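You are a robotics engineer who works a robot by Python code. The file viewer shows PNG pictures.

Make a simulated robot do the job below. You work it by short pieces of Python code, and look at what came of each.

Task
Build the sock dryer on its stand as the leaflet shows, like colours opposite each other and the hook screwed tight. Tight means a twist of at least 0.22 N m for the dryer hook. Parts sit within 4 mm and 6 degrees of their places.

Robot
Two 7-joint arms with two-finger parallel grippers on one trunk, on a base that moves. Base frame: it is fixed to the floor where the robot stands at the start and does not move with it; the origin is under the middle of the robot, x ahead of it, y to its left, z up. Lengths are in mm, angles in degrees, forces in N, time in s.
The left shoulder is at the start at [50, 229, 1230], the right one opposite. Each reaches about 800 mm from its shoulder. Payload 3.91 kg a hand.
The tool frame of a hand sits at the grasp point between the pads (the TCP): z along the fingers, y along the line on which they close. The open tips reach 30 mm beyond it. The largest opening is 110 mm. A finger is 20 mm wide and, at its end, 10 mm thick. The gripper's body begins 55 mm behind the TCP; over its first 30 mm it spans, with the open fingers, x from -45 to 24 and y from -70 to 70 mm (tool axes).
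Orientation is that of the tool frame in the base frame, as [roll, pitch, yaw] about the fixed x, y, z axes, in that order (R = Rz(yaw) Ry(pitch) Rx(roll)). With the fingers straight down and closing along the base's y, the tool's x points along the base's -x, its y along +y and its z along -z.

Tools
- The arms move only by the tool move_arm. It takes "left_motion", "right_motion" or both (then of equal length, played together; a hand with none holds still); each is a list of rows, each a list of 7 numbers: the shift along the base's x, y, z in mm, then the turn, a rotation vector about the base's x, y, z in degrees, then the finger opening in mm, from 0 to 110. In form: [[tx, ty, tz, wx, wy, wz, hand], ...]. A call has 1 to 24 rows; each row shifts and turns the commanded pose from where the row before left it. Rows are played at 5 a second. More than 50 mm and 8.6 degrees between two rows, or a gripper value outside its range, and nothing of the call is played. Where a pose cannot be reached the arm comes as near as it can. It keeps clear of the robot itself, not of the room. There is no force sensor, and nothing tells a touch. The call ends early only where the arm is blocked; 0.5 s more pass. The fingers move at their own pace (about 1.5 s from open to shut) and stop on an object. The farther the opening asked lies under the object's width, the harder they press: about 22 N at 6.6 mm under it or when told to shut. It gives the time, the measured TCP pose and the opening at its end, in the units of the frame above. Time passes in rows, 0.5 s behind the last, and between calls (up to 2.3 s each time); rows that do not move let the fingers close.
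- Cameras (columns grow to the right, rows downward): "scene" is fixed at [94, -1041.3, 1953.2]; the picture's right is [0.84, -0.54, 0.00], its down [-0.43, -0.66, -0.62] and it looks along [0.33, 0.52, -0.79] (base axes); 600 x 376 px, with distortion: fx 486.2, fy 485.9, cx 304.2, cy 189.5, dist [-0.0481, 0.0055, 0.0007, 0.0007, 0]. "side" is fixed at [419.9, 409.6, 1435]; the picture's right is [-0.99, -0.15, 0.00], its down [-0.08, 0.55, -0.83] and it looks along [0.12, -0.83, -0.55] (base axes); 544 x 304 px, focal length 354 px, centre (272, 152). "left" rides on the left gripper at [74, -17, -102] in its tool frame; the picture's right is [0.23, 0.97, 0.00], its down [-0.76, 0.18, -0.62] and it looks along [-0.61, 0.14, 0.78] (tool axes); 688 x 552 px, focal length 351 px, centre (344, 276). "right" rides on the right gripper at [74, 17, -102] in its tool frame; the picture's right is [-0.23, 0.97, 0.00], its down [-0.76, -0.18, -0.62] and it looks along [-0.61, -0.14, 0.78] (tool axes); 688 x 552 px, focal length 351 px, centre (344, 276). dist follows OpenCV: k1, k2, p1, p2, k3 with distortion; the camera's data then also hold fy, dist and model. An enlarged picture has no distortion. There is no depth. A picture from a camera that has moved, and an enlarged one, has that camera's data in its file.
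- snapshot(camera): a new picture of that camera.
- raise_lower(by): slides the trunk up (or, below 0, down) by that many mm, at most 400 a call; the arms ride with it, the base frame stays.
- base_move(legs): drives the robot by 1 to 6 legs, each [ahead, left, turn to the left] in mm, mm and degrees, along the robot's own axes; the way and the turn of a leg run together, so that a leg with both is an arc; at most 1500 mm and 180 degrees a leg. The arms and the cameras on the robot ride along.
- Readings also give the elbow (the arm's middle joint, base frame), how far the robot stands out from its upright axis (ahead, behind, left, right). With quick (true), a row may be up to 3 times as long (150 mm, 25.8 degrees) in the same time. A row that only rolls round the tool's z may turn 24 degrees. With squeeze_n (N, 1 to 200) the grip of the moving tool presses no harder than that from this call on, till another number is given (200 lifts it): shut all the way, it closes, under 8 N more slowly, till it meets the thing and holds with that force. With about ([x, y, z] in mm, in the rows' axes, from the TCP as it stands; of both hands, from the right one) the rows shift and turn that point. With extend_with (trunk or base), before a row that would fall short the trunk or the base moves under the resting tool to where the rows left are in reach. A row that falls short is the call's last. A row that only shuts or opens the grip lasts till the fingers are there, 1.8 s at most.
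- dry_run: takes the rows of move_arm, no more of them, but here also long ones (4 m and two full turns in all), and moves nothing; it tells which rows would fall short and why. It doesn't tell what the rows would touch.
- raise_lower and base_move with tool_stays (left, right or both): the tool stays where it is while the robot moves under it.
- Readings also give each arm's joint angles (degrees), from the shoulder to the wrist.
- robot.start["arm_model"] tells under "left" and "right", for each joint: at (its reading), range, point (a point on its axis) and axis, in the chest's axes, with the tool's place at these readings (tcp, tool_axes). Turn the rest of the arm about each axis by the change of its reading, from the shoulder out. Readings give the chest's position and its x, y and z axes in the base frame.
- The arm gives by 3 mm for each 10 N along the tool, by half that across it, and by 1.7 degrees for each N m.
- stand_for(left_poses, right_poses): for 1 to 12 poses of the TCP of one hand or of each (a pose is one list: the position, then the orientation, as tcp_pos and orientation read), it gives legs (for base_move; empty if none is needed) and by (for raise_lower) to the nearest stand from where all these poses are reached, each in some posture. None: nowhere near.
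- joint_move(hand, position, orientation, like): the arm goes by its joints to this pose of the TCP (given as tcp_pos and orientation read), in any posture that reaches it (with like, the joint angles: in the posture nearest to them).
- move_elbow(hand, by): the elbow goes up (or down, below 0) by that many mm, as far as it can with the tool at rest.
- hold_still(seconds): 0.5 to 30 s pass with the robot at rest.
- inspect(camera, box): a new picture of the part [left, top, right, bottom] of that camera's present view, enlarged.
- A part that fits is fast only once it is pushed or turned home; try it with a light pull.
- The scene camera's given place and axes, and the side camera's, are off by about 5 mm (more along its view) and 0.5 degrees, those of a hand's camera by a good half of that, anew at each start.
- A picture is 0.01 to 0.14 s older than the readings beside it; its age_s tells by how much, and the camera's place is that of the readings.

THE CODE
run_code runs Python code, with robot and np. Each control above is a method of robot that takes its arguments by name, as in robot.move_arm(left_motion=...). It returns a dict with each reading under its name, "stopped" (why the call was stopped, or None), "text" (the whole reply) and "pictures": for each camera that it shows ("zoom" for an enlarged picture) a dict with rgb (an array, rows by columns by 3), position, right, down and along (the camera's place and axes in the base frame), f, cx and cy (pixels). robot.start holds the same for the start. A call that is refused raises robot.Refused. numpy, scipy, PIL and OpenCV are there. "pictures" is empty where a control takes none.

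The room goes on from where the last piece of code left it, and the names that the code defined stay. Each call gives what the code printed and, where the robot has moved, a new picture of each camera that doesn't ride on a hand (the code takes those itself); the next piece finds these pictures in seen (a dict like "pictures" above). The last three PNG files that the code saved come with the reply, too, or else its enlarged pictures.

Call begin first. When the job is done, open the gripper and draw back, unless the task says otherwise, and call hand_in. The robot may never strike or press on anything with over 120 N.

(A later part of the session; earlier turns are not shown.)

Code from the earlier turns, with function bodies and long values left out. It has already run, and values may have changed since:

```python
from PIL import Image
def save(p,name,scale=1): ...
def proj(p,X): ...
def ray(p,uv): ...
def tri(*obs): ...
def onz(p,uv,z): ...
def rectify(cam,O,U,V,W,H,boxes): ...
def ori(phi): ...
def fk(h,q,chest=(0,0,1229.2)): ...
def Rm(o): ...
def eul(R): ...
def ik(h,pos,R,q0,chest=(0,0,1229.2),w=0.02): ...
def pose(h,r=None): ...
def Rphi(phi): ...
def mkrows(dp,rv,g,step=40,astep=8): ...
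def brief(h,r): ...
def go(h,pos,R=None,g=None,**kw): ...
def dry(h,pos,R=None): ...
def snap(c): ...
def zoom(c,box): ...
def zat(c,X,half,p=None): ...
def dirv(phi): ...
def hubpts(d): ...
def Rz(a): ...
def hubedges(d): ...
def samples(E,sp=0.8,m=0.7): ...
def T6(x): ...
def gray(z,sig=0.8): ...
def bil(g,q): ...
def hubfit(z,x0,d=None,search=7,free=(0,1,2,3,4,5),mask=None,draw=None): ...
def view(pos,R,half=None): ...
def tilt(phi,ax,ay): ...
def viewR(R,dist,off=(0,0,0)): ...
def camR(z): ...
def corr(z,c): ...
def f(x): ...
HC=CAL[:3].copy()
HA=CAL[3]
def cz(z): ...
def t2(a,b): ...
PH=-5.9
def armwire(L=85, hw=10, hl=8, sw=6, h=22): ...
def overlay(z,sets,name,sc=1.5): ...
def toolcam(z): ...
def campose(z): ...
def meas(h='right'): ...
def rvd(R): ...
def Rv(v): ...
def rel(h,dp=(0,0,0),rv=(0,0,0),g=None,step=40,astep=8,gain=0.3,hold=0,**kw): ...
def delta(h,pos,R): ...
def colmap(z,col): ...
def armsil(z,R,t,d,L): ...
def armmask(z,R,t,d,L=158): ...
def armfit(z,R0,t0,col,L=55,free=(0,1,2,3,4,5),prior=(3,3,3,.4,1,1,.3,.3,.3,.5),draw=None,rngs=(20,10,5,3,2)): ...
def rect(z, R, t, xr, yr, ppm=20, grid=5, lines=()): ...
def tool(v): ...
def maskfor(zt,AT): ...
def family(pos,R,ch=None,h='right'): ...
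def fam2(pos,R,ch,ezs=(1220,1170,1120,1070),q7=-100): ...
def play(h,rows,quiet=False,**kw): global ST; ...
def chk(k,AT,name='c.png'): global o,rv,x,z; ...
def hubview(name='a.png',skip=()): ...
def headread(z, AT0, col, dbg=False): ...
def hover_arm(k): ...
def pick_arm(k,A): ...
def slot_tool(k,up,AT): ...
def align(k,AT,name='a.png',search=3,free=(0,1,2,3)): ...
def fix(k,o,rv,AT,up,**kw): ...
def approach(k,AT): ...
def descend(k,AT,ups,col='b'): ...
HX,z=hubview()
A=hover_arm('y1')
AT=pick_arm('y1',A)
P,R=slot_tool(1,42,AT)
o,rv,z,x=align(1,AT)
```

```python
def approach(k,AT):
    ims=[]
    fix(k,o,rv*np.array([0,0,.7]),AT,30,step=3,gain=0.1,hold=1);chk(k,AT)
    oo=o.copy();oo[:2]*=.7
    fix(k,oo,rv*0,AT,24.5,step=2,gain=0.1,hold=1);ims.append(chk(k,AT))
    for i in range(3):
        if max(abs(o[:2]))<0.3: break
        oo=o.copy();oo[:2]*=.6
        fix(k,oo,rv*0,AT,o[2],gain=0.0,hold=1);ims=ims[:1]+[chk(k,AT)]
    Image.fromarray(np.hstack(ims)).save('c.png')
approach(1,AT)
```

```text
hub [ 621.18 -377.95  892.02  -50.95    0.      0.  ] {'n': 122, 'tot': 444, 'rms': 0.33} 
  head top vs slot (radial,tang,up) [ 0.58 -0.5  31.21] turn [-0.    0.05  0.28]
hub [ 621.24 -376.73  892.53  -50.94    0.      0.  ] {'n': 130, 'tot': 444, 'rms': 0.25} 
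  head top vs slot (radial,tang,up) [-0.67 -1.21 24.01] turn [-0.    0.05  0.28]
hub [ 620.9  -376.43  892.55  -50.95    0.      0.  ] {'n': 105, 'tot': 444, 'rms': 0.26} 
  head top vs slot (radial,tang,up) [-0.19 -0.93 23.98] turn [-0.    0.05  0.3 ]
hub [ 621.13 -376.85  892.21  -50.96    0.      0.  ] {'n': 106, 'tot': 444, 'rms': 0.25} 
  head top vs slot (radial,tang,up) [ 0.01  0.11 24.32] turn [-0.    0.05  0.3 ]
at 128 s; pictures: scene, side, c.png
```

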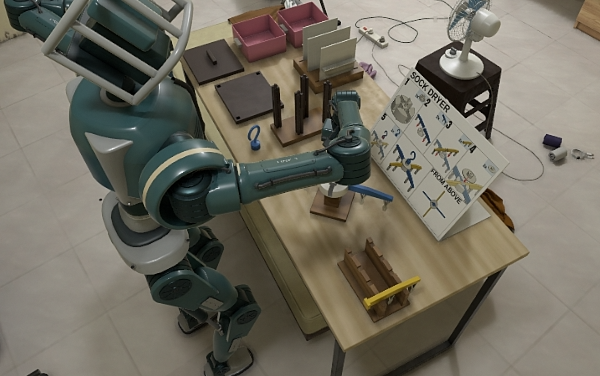

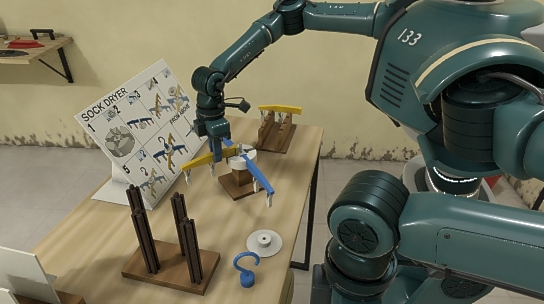

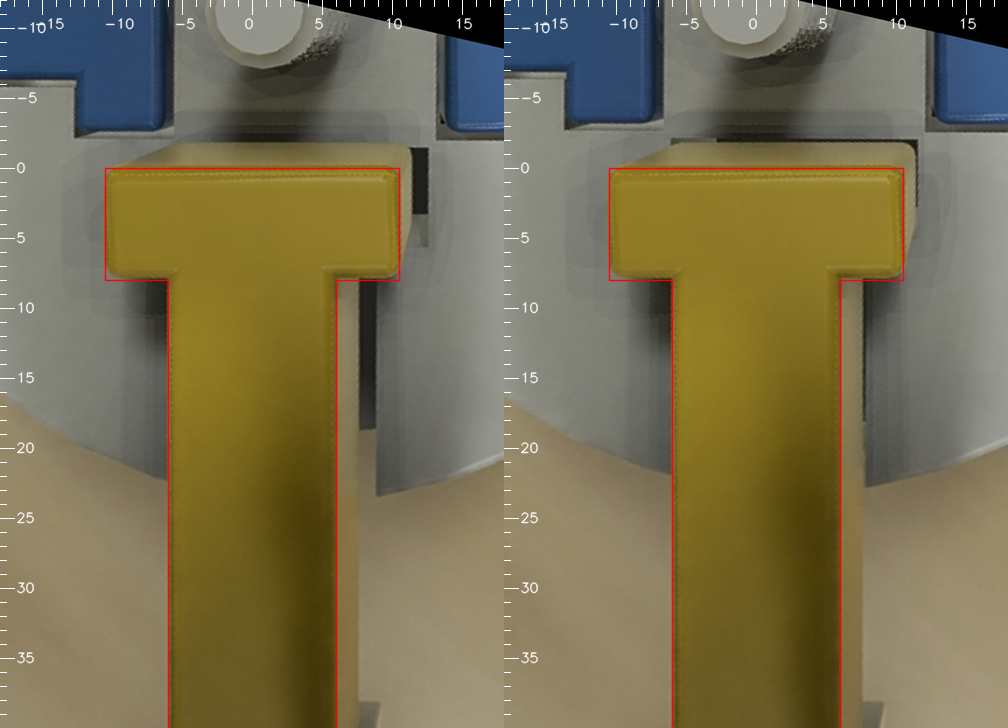

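```python
AT=np.array([61.24,-0.28,9.]);chk(1,AT)
oo=o.copy();fix(1,oo,rv*np.array([0,0,.5]),AT,23.5,gain=0,hold=1);chk(1,AT)
if max(abs(o[:2]))<0.4: descend(1,AT,(18.5,13),'y')
```

```text
hub [ 620.65 -377.3   891.98  -50.88    0.      0.  ] {'n': 84, 'tot': 444, 'rms': 0.42} 
  head top vs slot (radial,tang,up) [ 0.48  0.22 24.56] turn [-0.    0.05  0.22]
hub [ 620.62 -377.4   892.24  -51.      0.      0.  ] {'n': 86, 'tot': 444, 'rms': 0.35} 
  head top vs slot (radial,tang,up) [ 0.08  0.09 23.23] turn [-0.    0.05  0.23]
hub [ 620.28 -377.77  892.5   -50.43    0.      0.  ] {'n': 81, 'tot': 444, 'rms': 0.36} 
  head top vs slot (radial,tang,up) [ 0.54 -0.01 18.24] turn [-0.    0.05 -0.34]
head in tool [61.17 -0.29  9.  ] stem edge -6.04 -5.96 head edge -10.58 yaw 0.2
hub [ 619.46 -378.22  892.63  -50.36    0.      0.  ] {'n': 77, 'tot': 444, 'rms': 0.42} 
  head top vs slot (radial,tang,up) [ 1.19 -0.19 12.88] turn [-0.    0.05 -0.41]
head in tool [61.13 -0.27  9.  ] stem edge -6.0 -5.96 head edge -10.58 yaw 0.1
at 131 s; pictures: scene, side, c.png, b.png
```

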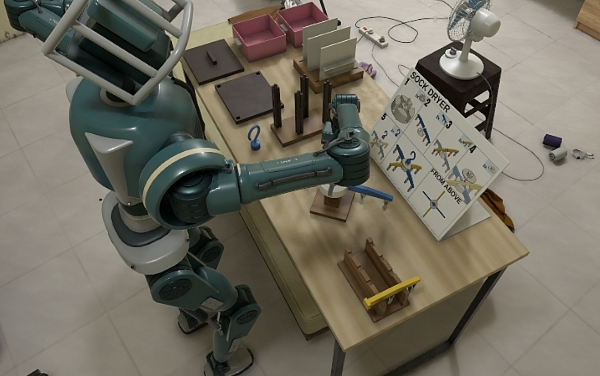

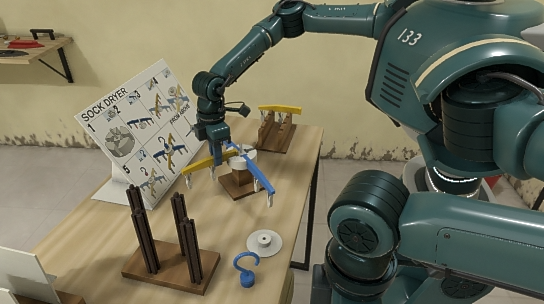

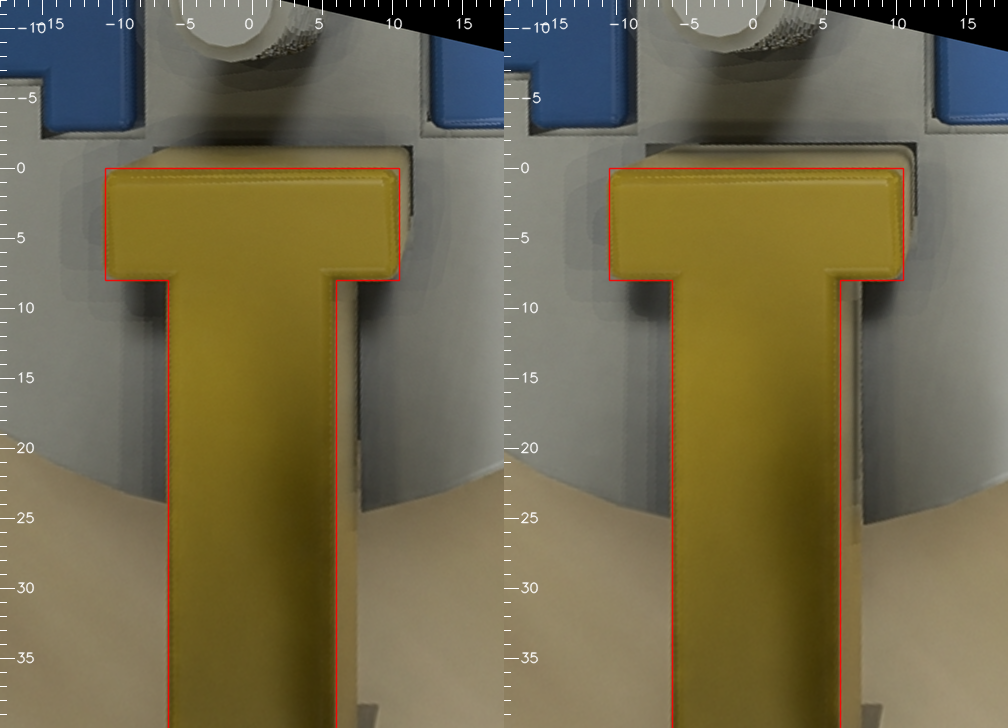

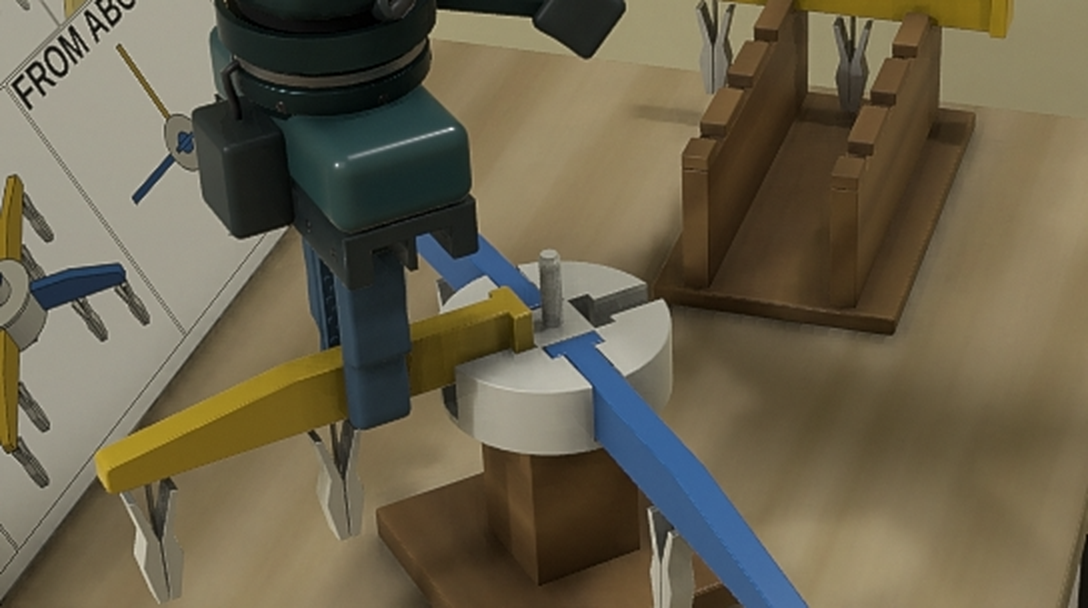

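```python
ims=[]
rel('right',Rz(HA+90)@np.array([-.2,0,-6.]),step=1.2,gain=0,hold=1,quiet=True);ims.append(chk(1,AT));headread(z,AT,'y')
rel('right',(0,0,-5),step=1.2,gain=0,hold=1,quiet=True);ims.append(chk(1,AT));headread(z,AT,'y')
rel('right',(0,0,-3),step=1.0,gain=0,hold=1);ims.append(chk(1,AT));headread(z,AT,'y')
Image.fromarray(np.hstack(ims[-3:])).save('c.png')
save(zoom('side',[200,110,280,190]),'b.png',2)
```

```text
hub [ 619.5  -377.64  892.38  -50.76    0.      0.  ] {'n': 96, 'tot': 444, 'rms': 0.27} 
  head top vs slot (radial,tang,up) [ 0.59 -0.53  7.12] turn [-0.    0.05 -0.01]
head in tool [61.13 -0.29  9.  ] stem edge -6.04 -5.96 head edge -10.58 yaw 0.2
hub [ 620.02 -377.21  892.08  -50.77    0.      0.  ] {'n': 103, 'tot': 444, 'rms': 0.27} 
  head top vs slot (radial,tang,up) [-0.09 -0.53  2.42] turn [-0.    0.05  0.01]
head in tool [61.17 -0.29  9.  ] stem edge -6.04 -5.96 head edge -10.58 yaw 0.2
right t 134.8 pos [678.2, -331.8, 900.7] ori [-180.0, -0.1, -140.5] grip 10.9 q [86.7, 19.2, -111.2, 76.8, -87.8, 67.7, -161.9] elb [512.4, -556.2, 1204.5]  
   est [ 676.72 -331.24  900.45] [-180.     -0.05 -140.77] meas-cmd [ 1.57 -0.09  0.36] [-0.02  0.07  0.26]
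hub [ 619.95 -377.24  891.94  -50.78    0.      0.  ] {'n': 99, 'tot': 444, 'rms': 0.27} 
  head top vs slot (radial,tang,up) [-0.01 -0.55 -0.44] turn [-0.    0.05  0.02]
head in tool [61.13 -0.29  9.  ] stem edge -6.04 -5.96 head edge -10.58 yaw 0.2
at 135 s; pictures: scene, side, c.png, b.png
```

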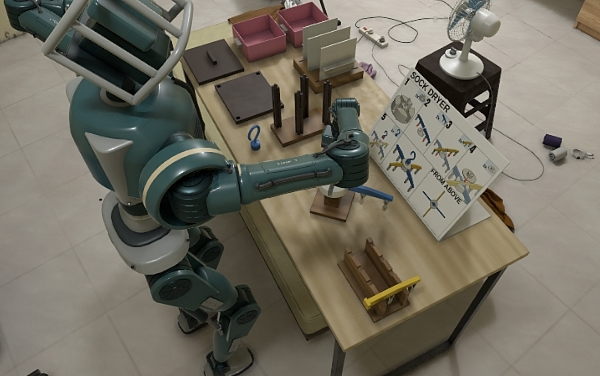

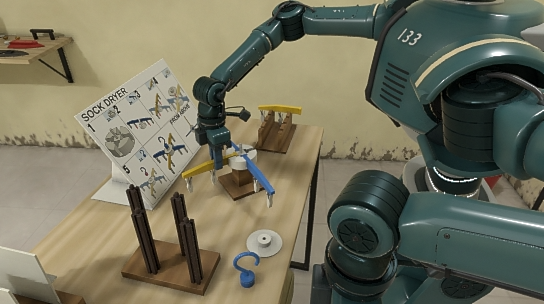

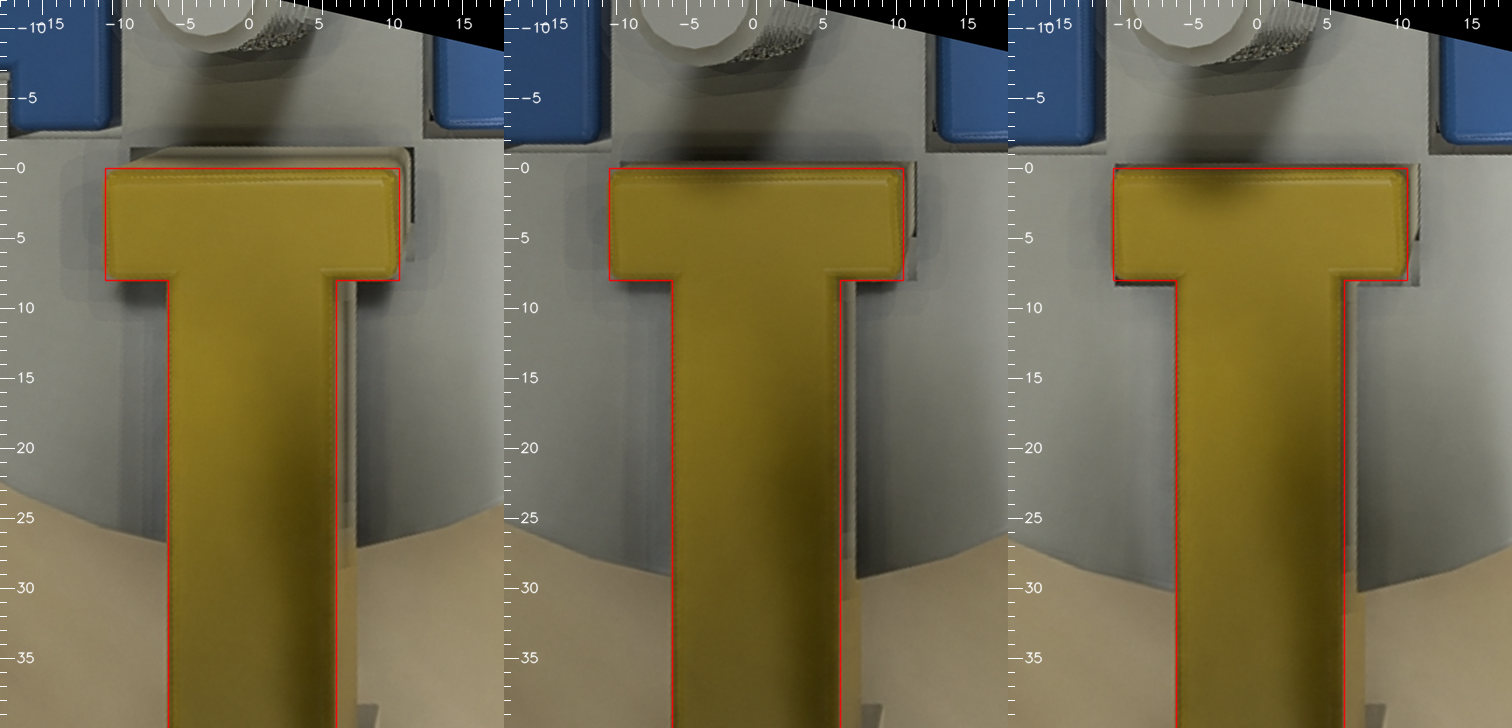

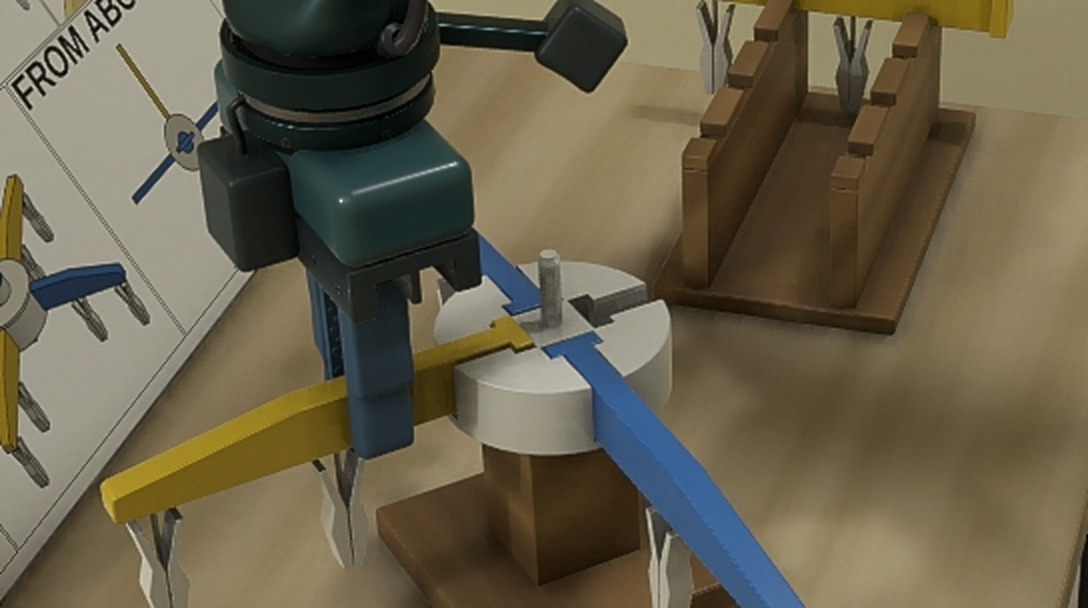

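```python
rel('right',Rz(HA+90)@np.array([0,.3,-1.5]),step=.8,gain=0,hold=1,quiet=True);a=chk(1,AT)
rel('right',g=34,gain=0,hold=2)
rel('right',(0,0,60),step=15,gain=0.3)
go('right',HC+dirv(HA+90)*15+[0,0,95],Rphi(HA+90),g=80)
HX,z=hubview()
save(zoom('side',[190,110,290,200]),'b.png',2)
```

```text
hub [ 620.31 -377.38  892.81  -50.78    0.      0.  ] {'n': 101, 'tot': 444, 'rms': 0.27} 
  head top vs slot (radial,tang,up) [-0.21  0.09 -2.81] turn [-0.    0.05  0.01]
right t 137.0 pos [677.6, -330.8, 899.2] ori [-179.9, 0.0, -140.6] grip 34.1 q [86.5, 19.1, -111.3, 76.8, -88.0, 67.5, -161.8] elb [515.6, -556.5, 1203.2]  
   est [ 676.53 -331.01  898.95] [-180.     -0.05 -140.77] meas-cmd [1.28 0.23 0.06] [-0.06 -0.06  0.17]
right t 138.2 pos [678.1, -330.5, 958.1] ori [-179.9, 0.0, -140.6] grip 34.1 q [92.7, 21.0, -109.6, 80.9, -84.3, 72.2, -161.0] elb [511.0, -562.9, 1238.3]  
   est [ 676.79 -330.83  958.77] [-179.98   -0.05 -140.7 ] meas-cmd [ 0.87  0.6  -0.6 ] [-0.03 -0.04  0.23]
right t 139.1 pos [633.4, -369.4, 986.8] ori [-179.7, 0.4, -140.9] grip 79.8 q [97.7, 32.0, -109.9, 97.5, -85.7, 73.4, -155.6] elb [483.8, -620.8, 1259.7]  
   est [ 633.16 -368.76  987.39] [-179.94    0.11 -140.82] meas-cmd [ 0.7  -1.16 -1.6 ] [ 0.07 -0.41 -0.12]
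hub [ 620.56 -377.04  892.97  -50.53   -0.17    0.4 ] {'n': 433, 'tot': 444, 'rms': 0.2}
at 139 s; pictures: scene, side, a.png, b.png
```

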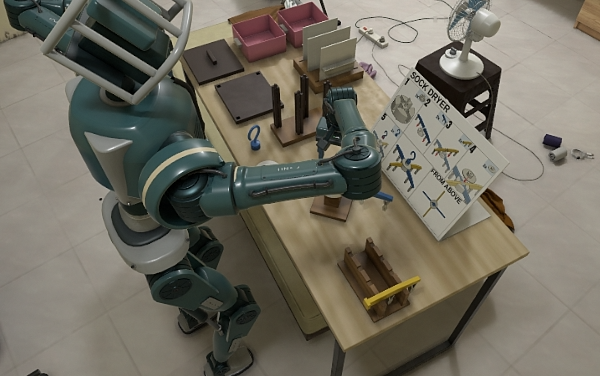

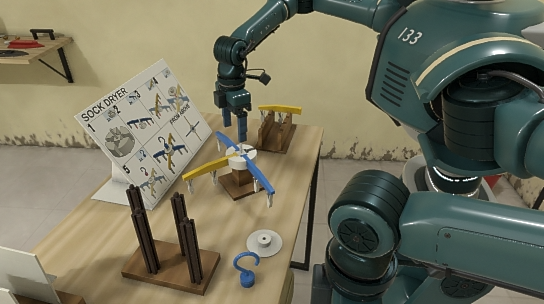

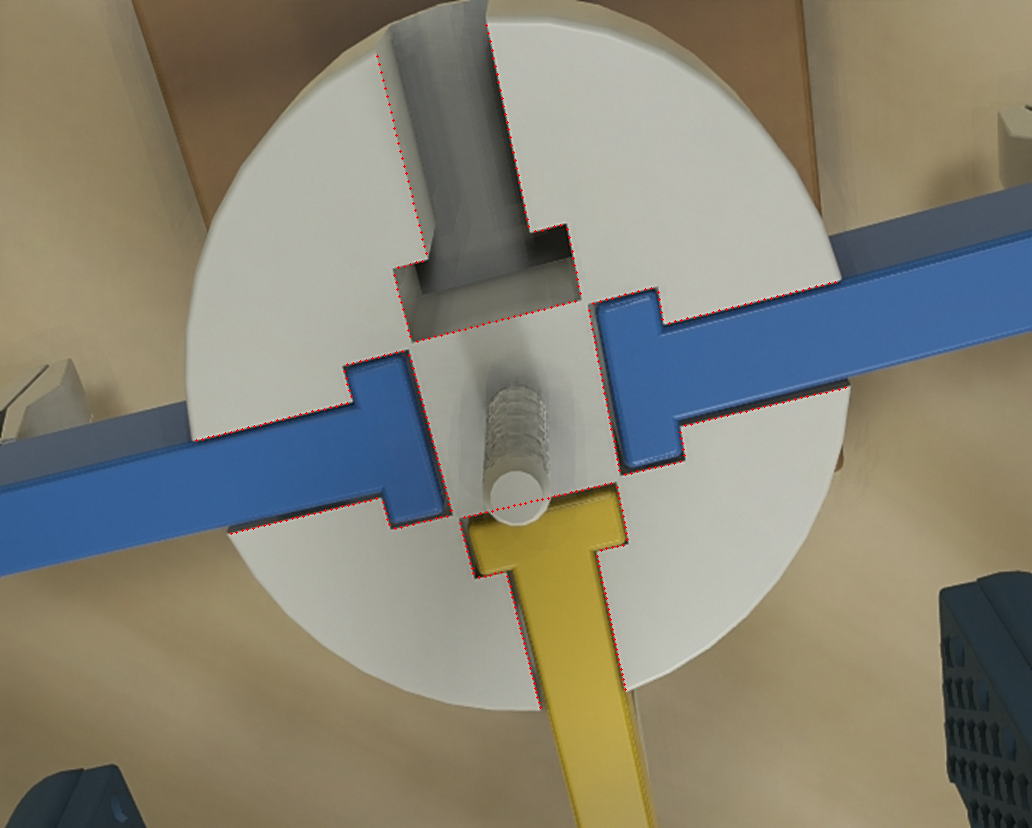

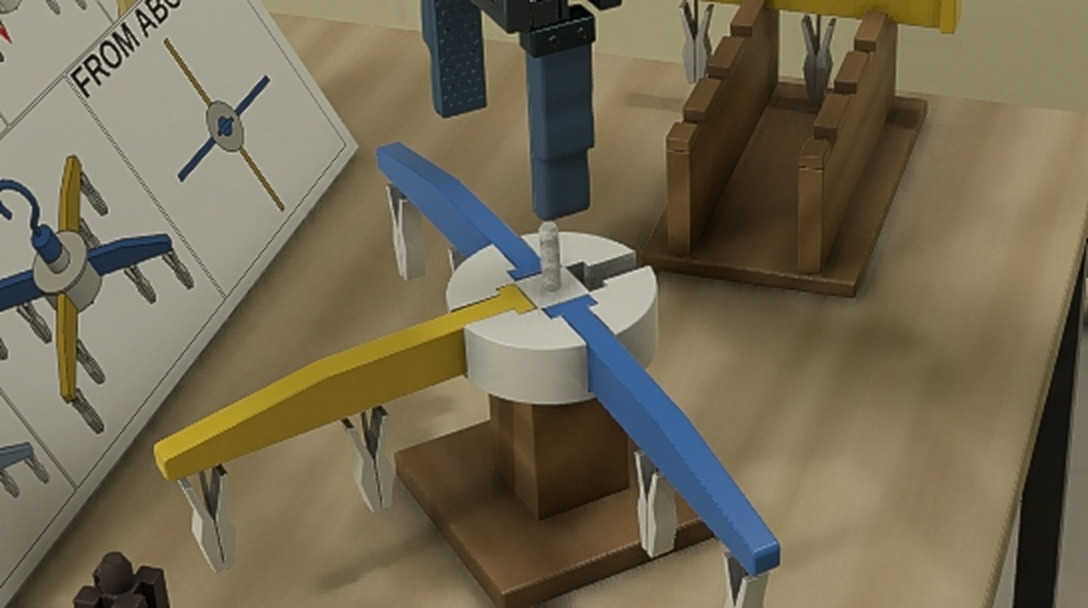

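```python
HX[4:]=[-.05,.1];HX[3]=-50.7;HX[2]=892.4
go('right',(580,-560,1000),Rphi(PH),g=34)
A=hover_arm('y2')
if abs(A[0]-62)<4 and abs(A[1])<4: AT=pick_arm('y2',A)
```

```text
right t 140.7 pos [578.0, -561.4, 1000.8] ori [179.8, 0.0, 174.1] grip 33.9 q [104.9, 66.7, -115.2, 111.6, -88.7, 77.0, -130.8] elb [348.5, -750.9, 1252.5]  
   est [ 579.47 -560.26 1000.2 ] [179.94   0.02 174.11] meas-cmd [-1.77 -0.86  0.66] [ 0.19 -0.09  0.03]
right t 142.2 pos [543.1, -721.3, 970.8] ori [179.8, 0.0, 174.4] grip 33.9 q [99.8, 86.0, -113.5, 101.2, -91.9, 76.3, -159.2] elb [254.6, -775.8, 1232.1]  
   est [ 541.44 -721.2   970.23] [179.94  -0.   174.18] meas-cmd [1.2  0.14 0.75] [ 0.21 -0.01  0.27]
right t 143.5 pos [540.9, -722.0, 911.2] ori [179.9, -0.1, 174.3] grip 33.9 q [92.1, 82.4, -116.8, 97.2, -93.0, 65.4, -159.0] elb [271.8, -774.1, 1228.1]  
   est [ 541.06 -721.6   910.22] [179.99  -0.01 174.15] meas-cmd [-0.06 -1.17  0.72] [0.03 0.04 0.16]
head in tool [62.89  1.73 40.  ] stem edge -4.24 -4.24 head edge -8.9 yaw 0.0
right t 144.6 pos [540.5, -719.1, 879.2] ori [179.9, -0.1, 174.3] grip 33.9 q [87.9, 79.8, -118.2, 95.1, -93.3, 60.0, -158.1] elb [285.0, -771.2, 1223.2]  
   est [ 540.33 -719.38  879.25] [179.97  -0.02 174.17] meas-cmd [-0.3   0.38  0.24] [0.12 0.02 0.13]
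head in tool [61.97 -0.89  9.  ] stem edge -6.88 -6.88 head edge -11.5 yaw 0.0
right t 145.1 pos [541.1, -719.3, 879.3] ori [179.9, 0.0, 174.3] grip 33.9 q [87.9, 79.8, -118.1, 94.9, -93.2, 59.9, -158.3] elb [285.0, -771.2, 1223.2]  
   est [ 540.34 -719.98  879.21] [179.96  -0.02 174.18] meas-cmd [ 0.66 -0.41 -0.4 ] [ 0.06 -0.04  0.08]
right t 145.9 pos [541.2, -719.1, 879.2] ori [-179.5, -0.2, 174.1] grip 11.1 q [87.9, 79.5, -118.1, 95.0, -93.6, 60.3, -157.8] elb [289.2, -770.5, 1219.4]  
   est [ 540.36 -719.9   879.16] [-180.     -0.04  174.18] meas-cmd [ 0.24  0.77 -0.52] [-0.42  0.25 -0.01]
right t 146.8 pos [540.3, -719.3, 895.6] ori [-179.7, -0.1, 174.2] grip 11.1 q [89.4, 81.0, -116.8, 96.6, -93.8, 63.1, -157.8] elb [282.5, -774.7, 1222.9]  
   est [ 540.37 -719.75  894.3 ] [-179.91   -0.06  174.19] meas-cmd [0.03 0.5  0.48] [-0.27  0.12  0.04]
head in tool [62.41 -0.27  9.  ] stem edge -6.24 -6.24 head edge -10.9 yaw 0.0
at 147 s; pictures: scene, side, a.png, b.png
```

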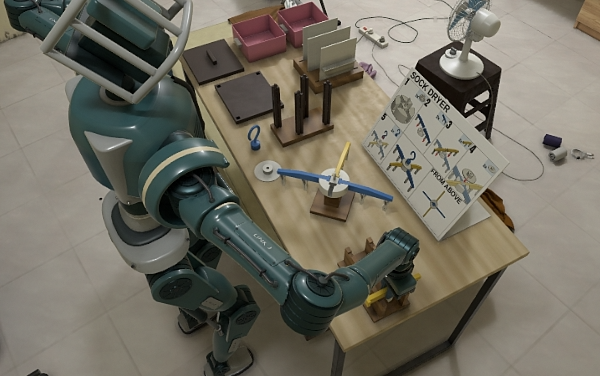

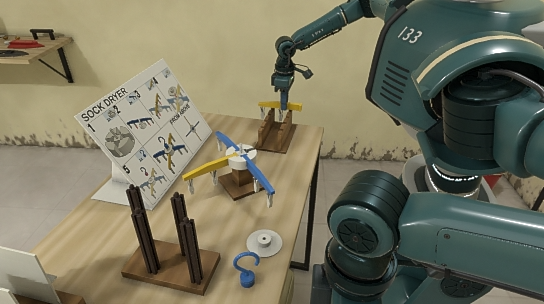

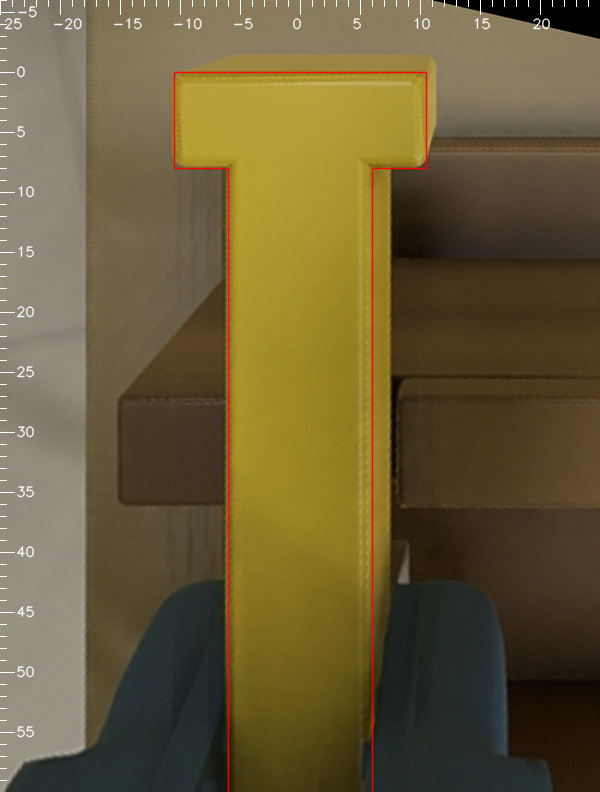

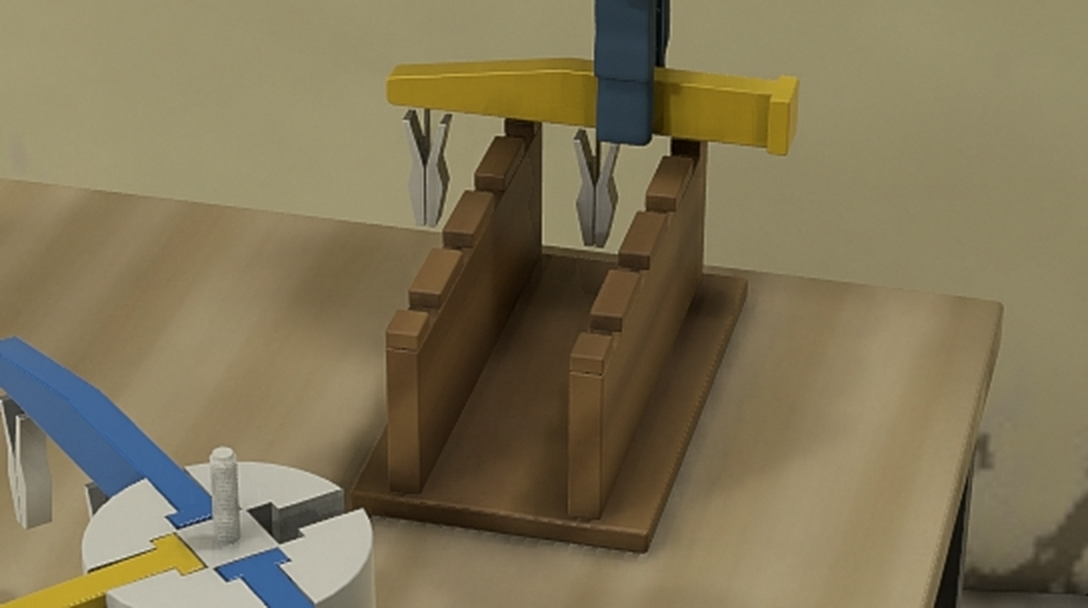

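```python
AT=np.array([62.52,-0.29,9.])
rel('right',(0,0,130),step=25)
P,R=slot_tool(3,122,AT);go('right',P,R,step=30)
P,R=slot_tool(3,42,AT);go('right',P,R,step=15)
o,rv,z,x=align(3,AT)
if max(abs(o[:2]))<3: approach(3,AT)
save(zoom('side',[200,110,290,200]),'b.png',2)
```

```text
right t 148.5 pos [540.0, -718.9, 1024.8] ori [-179.7, -0.1, 174.2] grip 11.1 q [100.0, 87.5, -103.6, 103.2, -90.6, 86.7, -158.7] elb [246.8, -778.9, 1231.9]  
   est [ 540.28 -719.55 1024.32] [-179.84   -0.1   174.19] meas-cmd [-0.31  0.68  0.06] [-0.22  0.16  0.01]
right t 152.3 pos [562.6, -423.0, 1023.6] ori [-179.9, -0.3, 39.2] grip 11.1 q [100.3, 48.4, -105.9, 117.3, -87.7, 79.4, 28.4] elb [434.4, -689.2, 1267.1]  
   est [ 563.21 -423.99 1023.56] [-179.97    0.01   39.27] meas-cmd [-0.79  0.83  0.06] [ 0.23 -0.24 -0.1 ]
right t 153.9 pos [563.9, -426.1, 944.5] ori [-180.0, -0.2, 39.3] grip 11.1 q [90.7, 46.5, -110.2, 114.1, -97.9, 71.6, 29.3] elb [443.0, -683.5, 1230.4]  
   est [ 563.38 -424.83  943.72] [-179.97    0.01   39.31] meas-cmd [ 0.24 -1.75  0.58] [ 0.21 -0.23  0.02]
hub [ 620.82 -377.82  892.67  -50.62   -0.05    0.1 ] {'n': 119, 'tot': 444, 'rms': 0.5} 
  head top vs slot (radial,tang,up) [-0.04 -0.34 42.  ] turn [-0.    0.09 -0.07]
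hub [ 621.04 -377.8   891.4   -50.4    -0.05    0.1 ] {'n': 82, 'tot': 444, 'rms': 0.52} 
  head top vs slot (radial,tang,up) [ 0.24 -0.12 31.39] turn [-0.    0.12 -0.24]
hub [ 620.68 -377.59  891.66  -50.35   -0.05    0.1 ] {'n': 84, 'tot': 444, 'rms': 0.43} 
  head top vs slot (radial,tang,up) [-0.17  0.37 24.3 ] turn [-0.    0.14 -0.29]
hub [ 620.68 -377.64  891.47  -50.39   -0.05    0.1 ] {'n': 82, 'tot': 444, 'rms': 0.44} 
  head top vs slot (radial,tang,up) [-0.11  0.12 24.49] turn [-0.    0.14 -0.25]
at 157 s; pictures: scene, side, a.png, c.png, b.png
```

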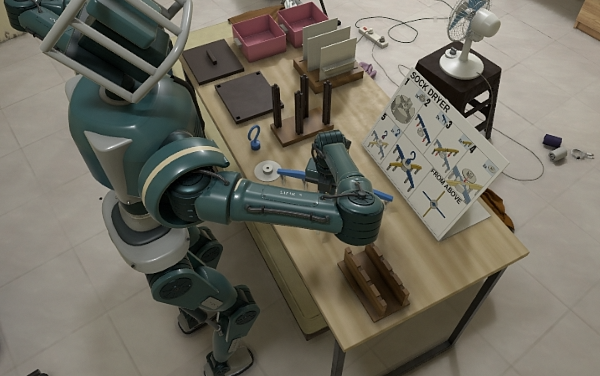

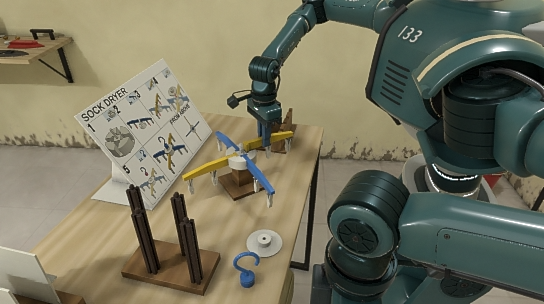

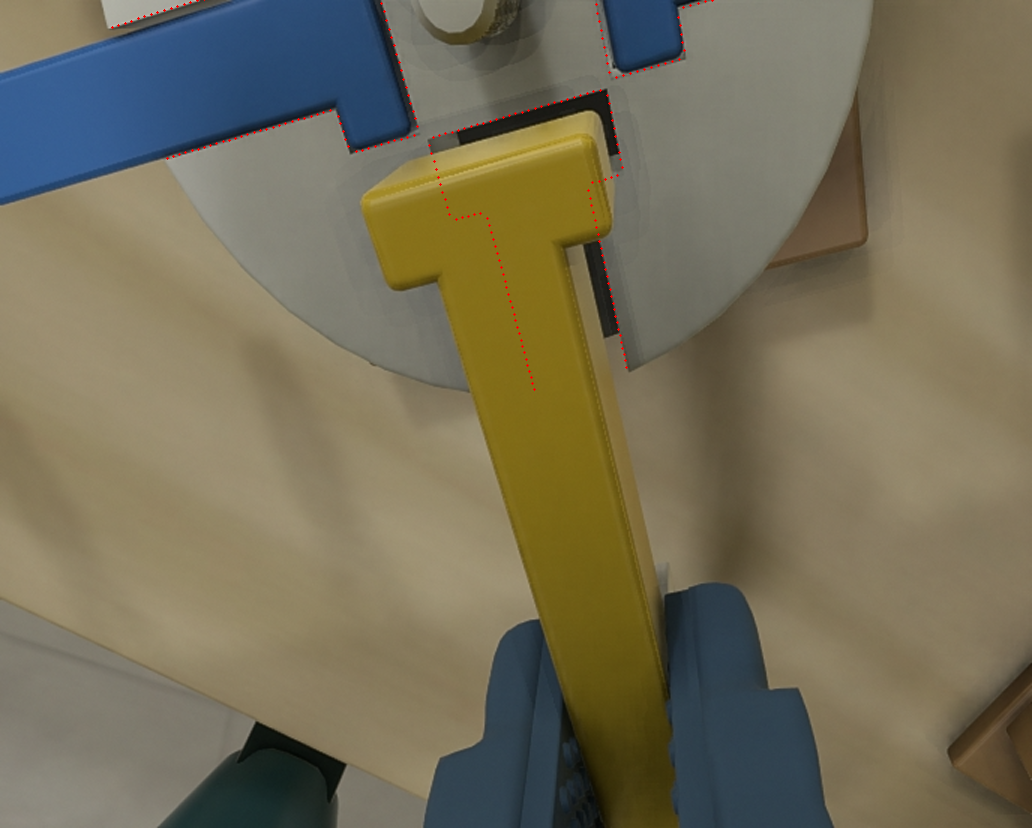

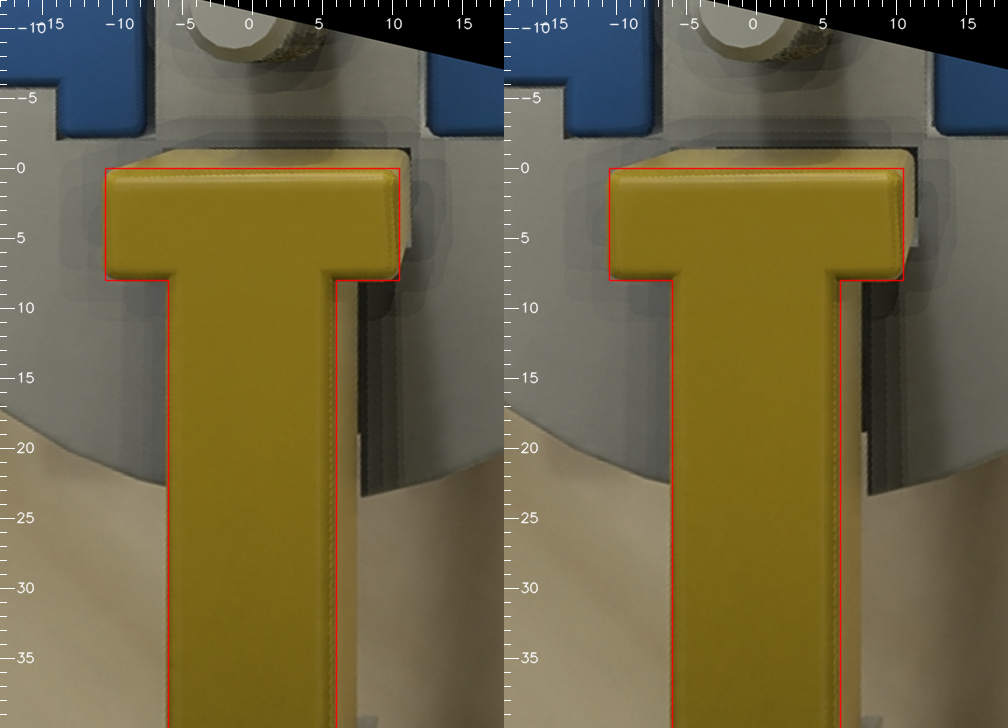

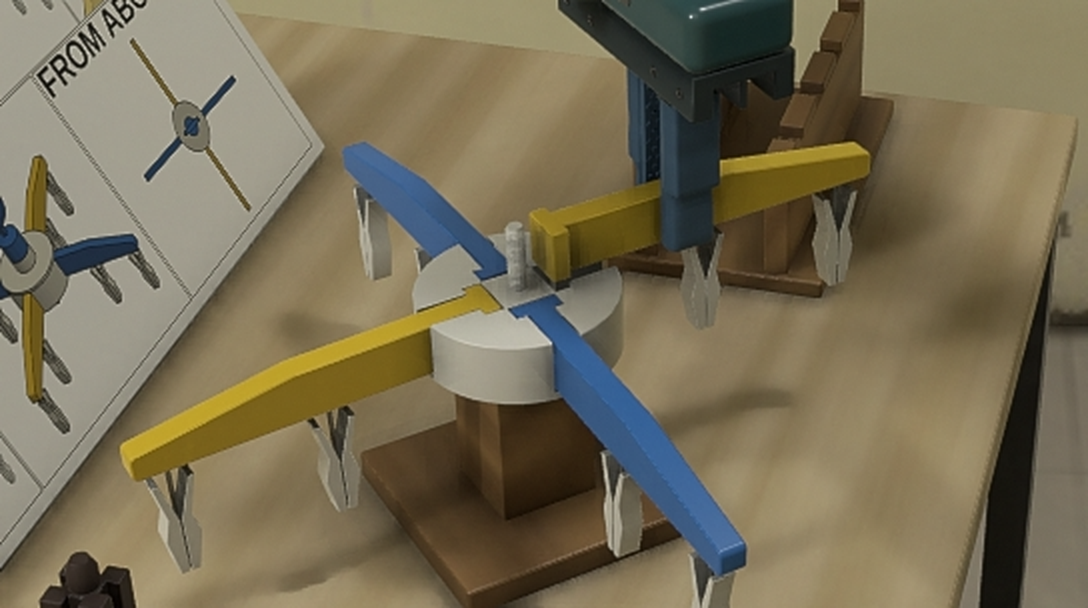

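```python
ims=[]
rel('right',Rz(HA+270)@np.array([.3,-.05,-1.]),gain=0,hold=1,quiet=True);ims.append(chk(3,AT))
rel('right',(0,0,-5),step=1.2,gain=0,hold=1);ims.append(chk(3,AT));headread(z,AT,'y')
Image.fromarray(np.hstack(ims[-3:])).save('c.png')
save(zoom('side',[200,110,290,200]),'b.png',2)
```

```text
hub [ 620.19 -377.88  891.22  -50.62   -0.05    0.1 ] {'n': 90, 'tot': 444, 'rms': 0.39} 
  head top vs slot (radial,tang,up) [-0.34  0.25 23.74] turn [-0.    0.14 -0.02]
right t 158.9 pos [563.8, -424.6, 919.4] ori [179.9, -0.2, 39.3] grip 11.1 q [87.8, 45.6, -111.2, 112.4, -100.7, 69.4, 29.5] elb [443.5, -680.2, 1218.4]  
   est [ 563.35 -425.22  918.95] [-179.97   -0.03   39.36] meas-cmd [0.11 0.66 0.45] [ 0.08 -0.14 -0.04]
hub [ 620.82 -378.16  891.84  -50.62   -0.05    0.1 ] {'n': 89, 'tot': 444, 'rms': 0.3} 
  head top vs slot (radial,tang,up) [-0.04 -0.37 18.12] turn [-0.    0.14 -0.02]
head in tool [62.53 -0.34  9.  ] stem edge -6.08 -6.04 head edge -10.62 yaw 0.1
at 159 s; pictures: scene, side, c.png, b.png
```

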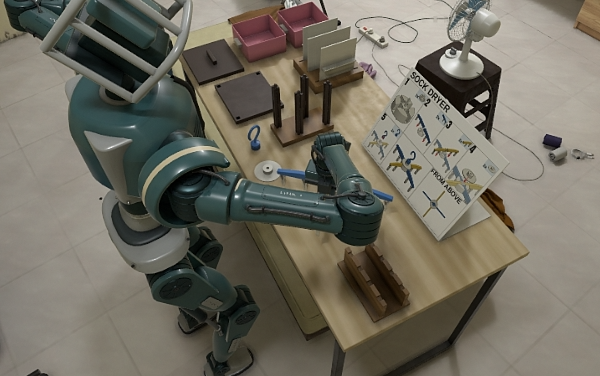

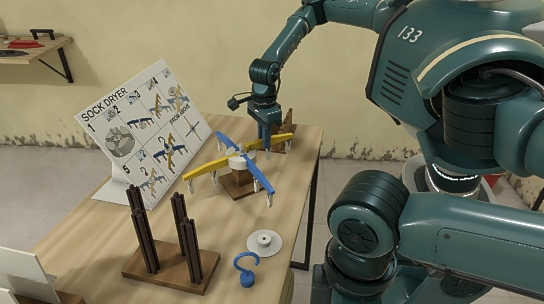

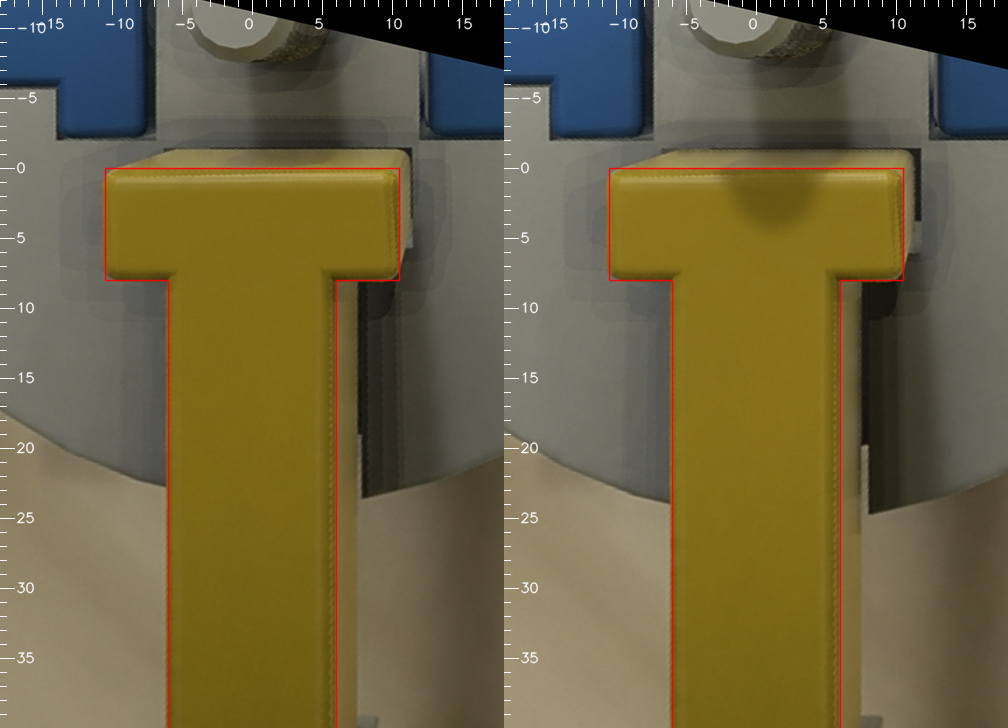

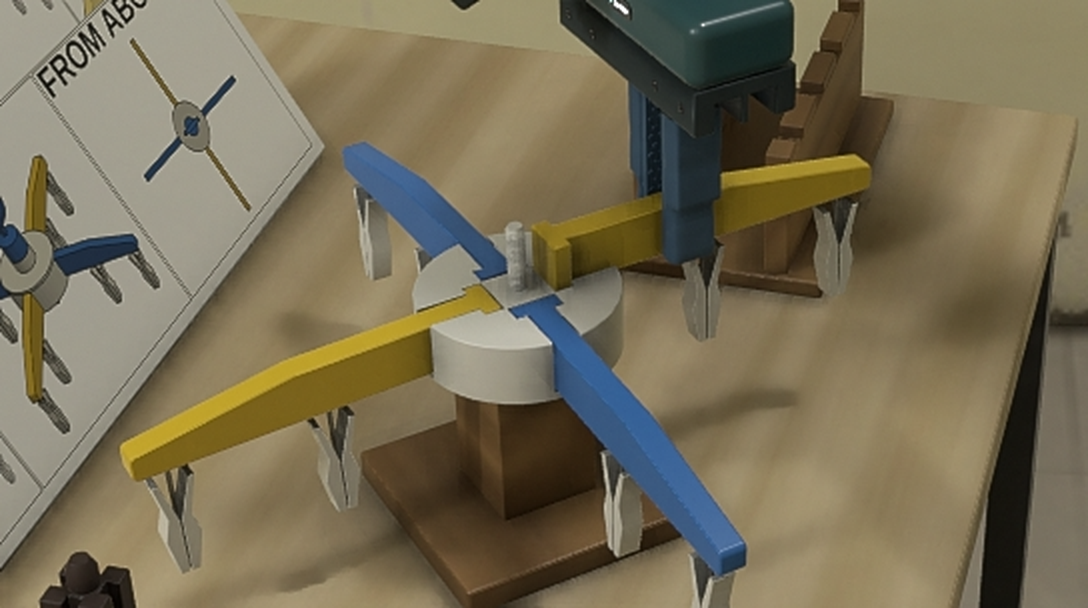

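```python
ims=[]
for d in ([0,.2,-7],[0,0,-7],[0,0,-5.2]):
    rel('right',Rz(HA+270)@np.array(d),step=1.2,gain=0,hold=1,quiet=True);ims.append(chk(3,AT));A=headread(z,AT,'y')
    if np.linalg.norm(A-AT)>.45: print('shift');break
Image.fromarray(np.hstack(ims[-3:])).save('c.png')
save(zoom('side',[200,110,290,200]),'b.png',2)
```

```text
hub [ 620.87 -377.86  891.23  -50.31   -0.05    0.1 ] {'n': 80, 'tot': 444, 'rms': 0.5} 
  head top vs slot (radial,tang,up) [ 0.18 -0.04 11.73] turn [-0.    0.14 -0.33]
head in tool [62.53 -0.38  9.  ] stem edge -6.12 -6.08 head edge -10.66 yaw 0.1
hub [ 620.8  -378.05  892.12  -50.32   -0.05    0.1 ] {'n': 78, 'tot': 444, 'rms': 0.45} 
  head top vs slot (radial,tang,up) [-0.01 -0.13  3.84] turn [-0.    0.14 -0.32]
head in tool [62.49 -0.36  9.  ] stem edge -6.12 -6.08 head edge -10.62 yaw 0.1
hub [ 621.24 -377.79  892.79  -50.4    -0.05    0.1 ] {'n': 74, 'tot': 444, 'rms': 0.53} 
  head top vs slot (radial,tang,up) [ 0.48 -0.19 -2.03] turn [-0.    0.14 -0.24]
head in tool [62.49 -0.46  9.  ] stem edge -6.2 -6.08 head edge -10.74 yaw 0.3
at 163 s; pictures: scene, side, c.png, b.png
```

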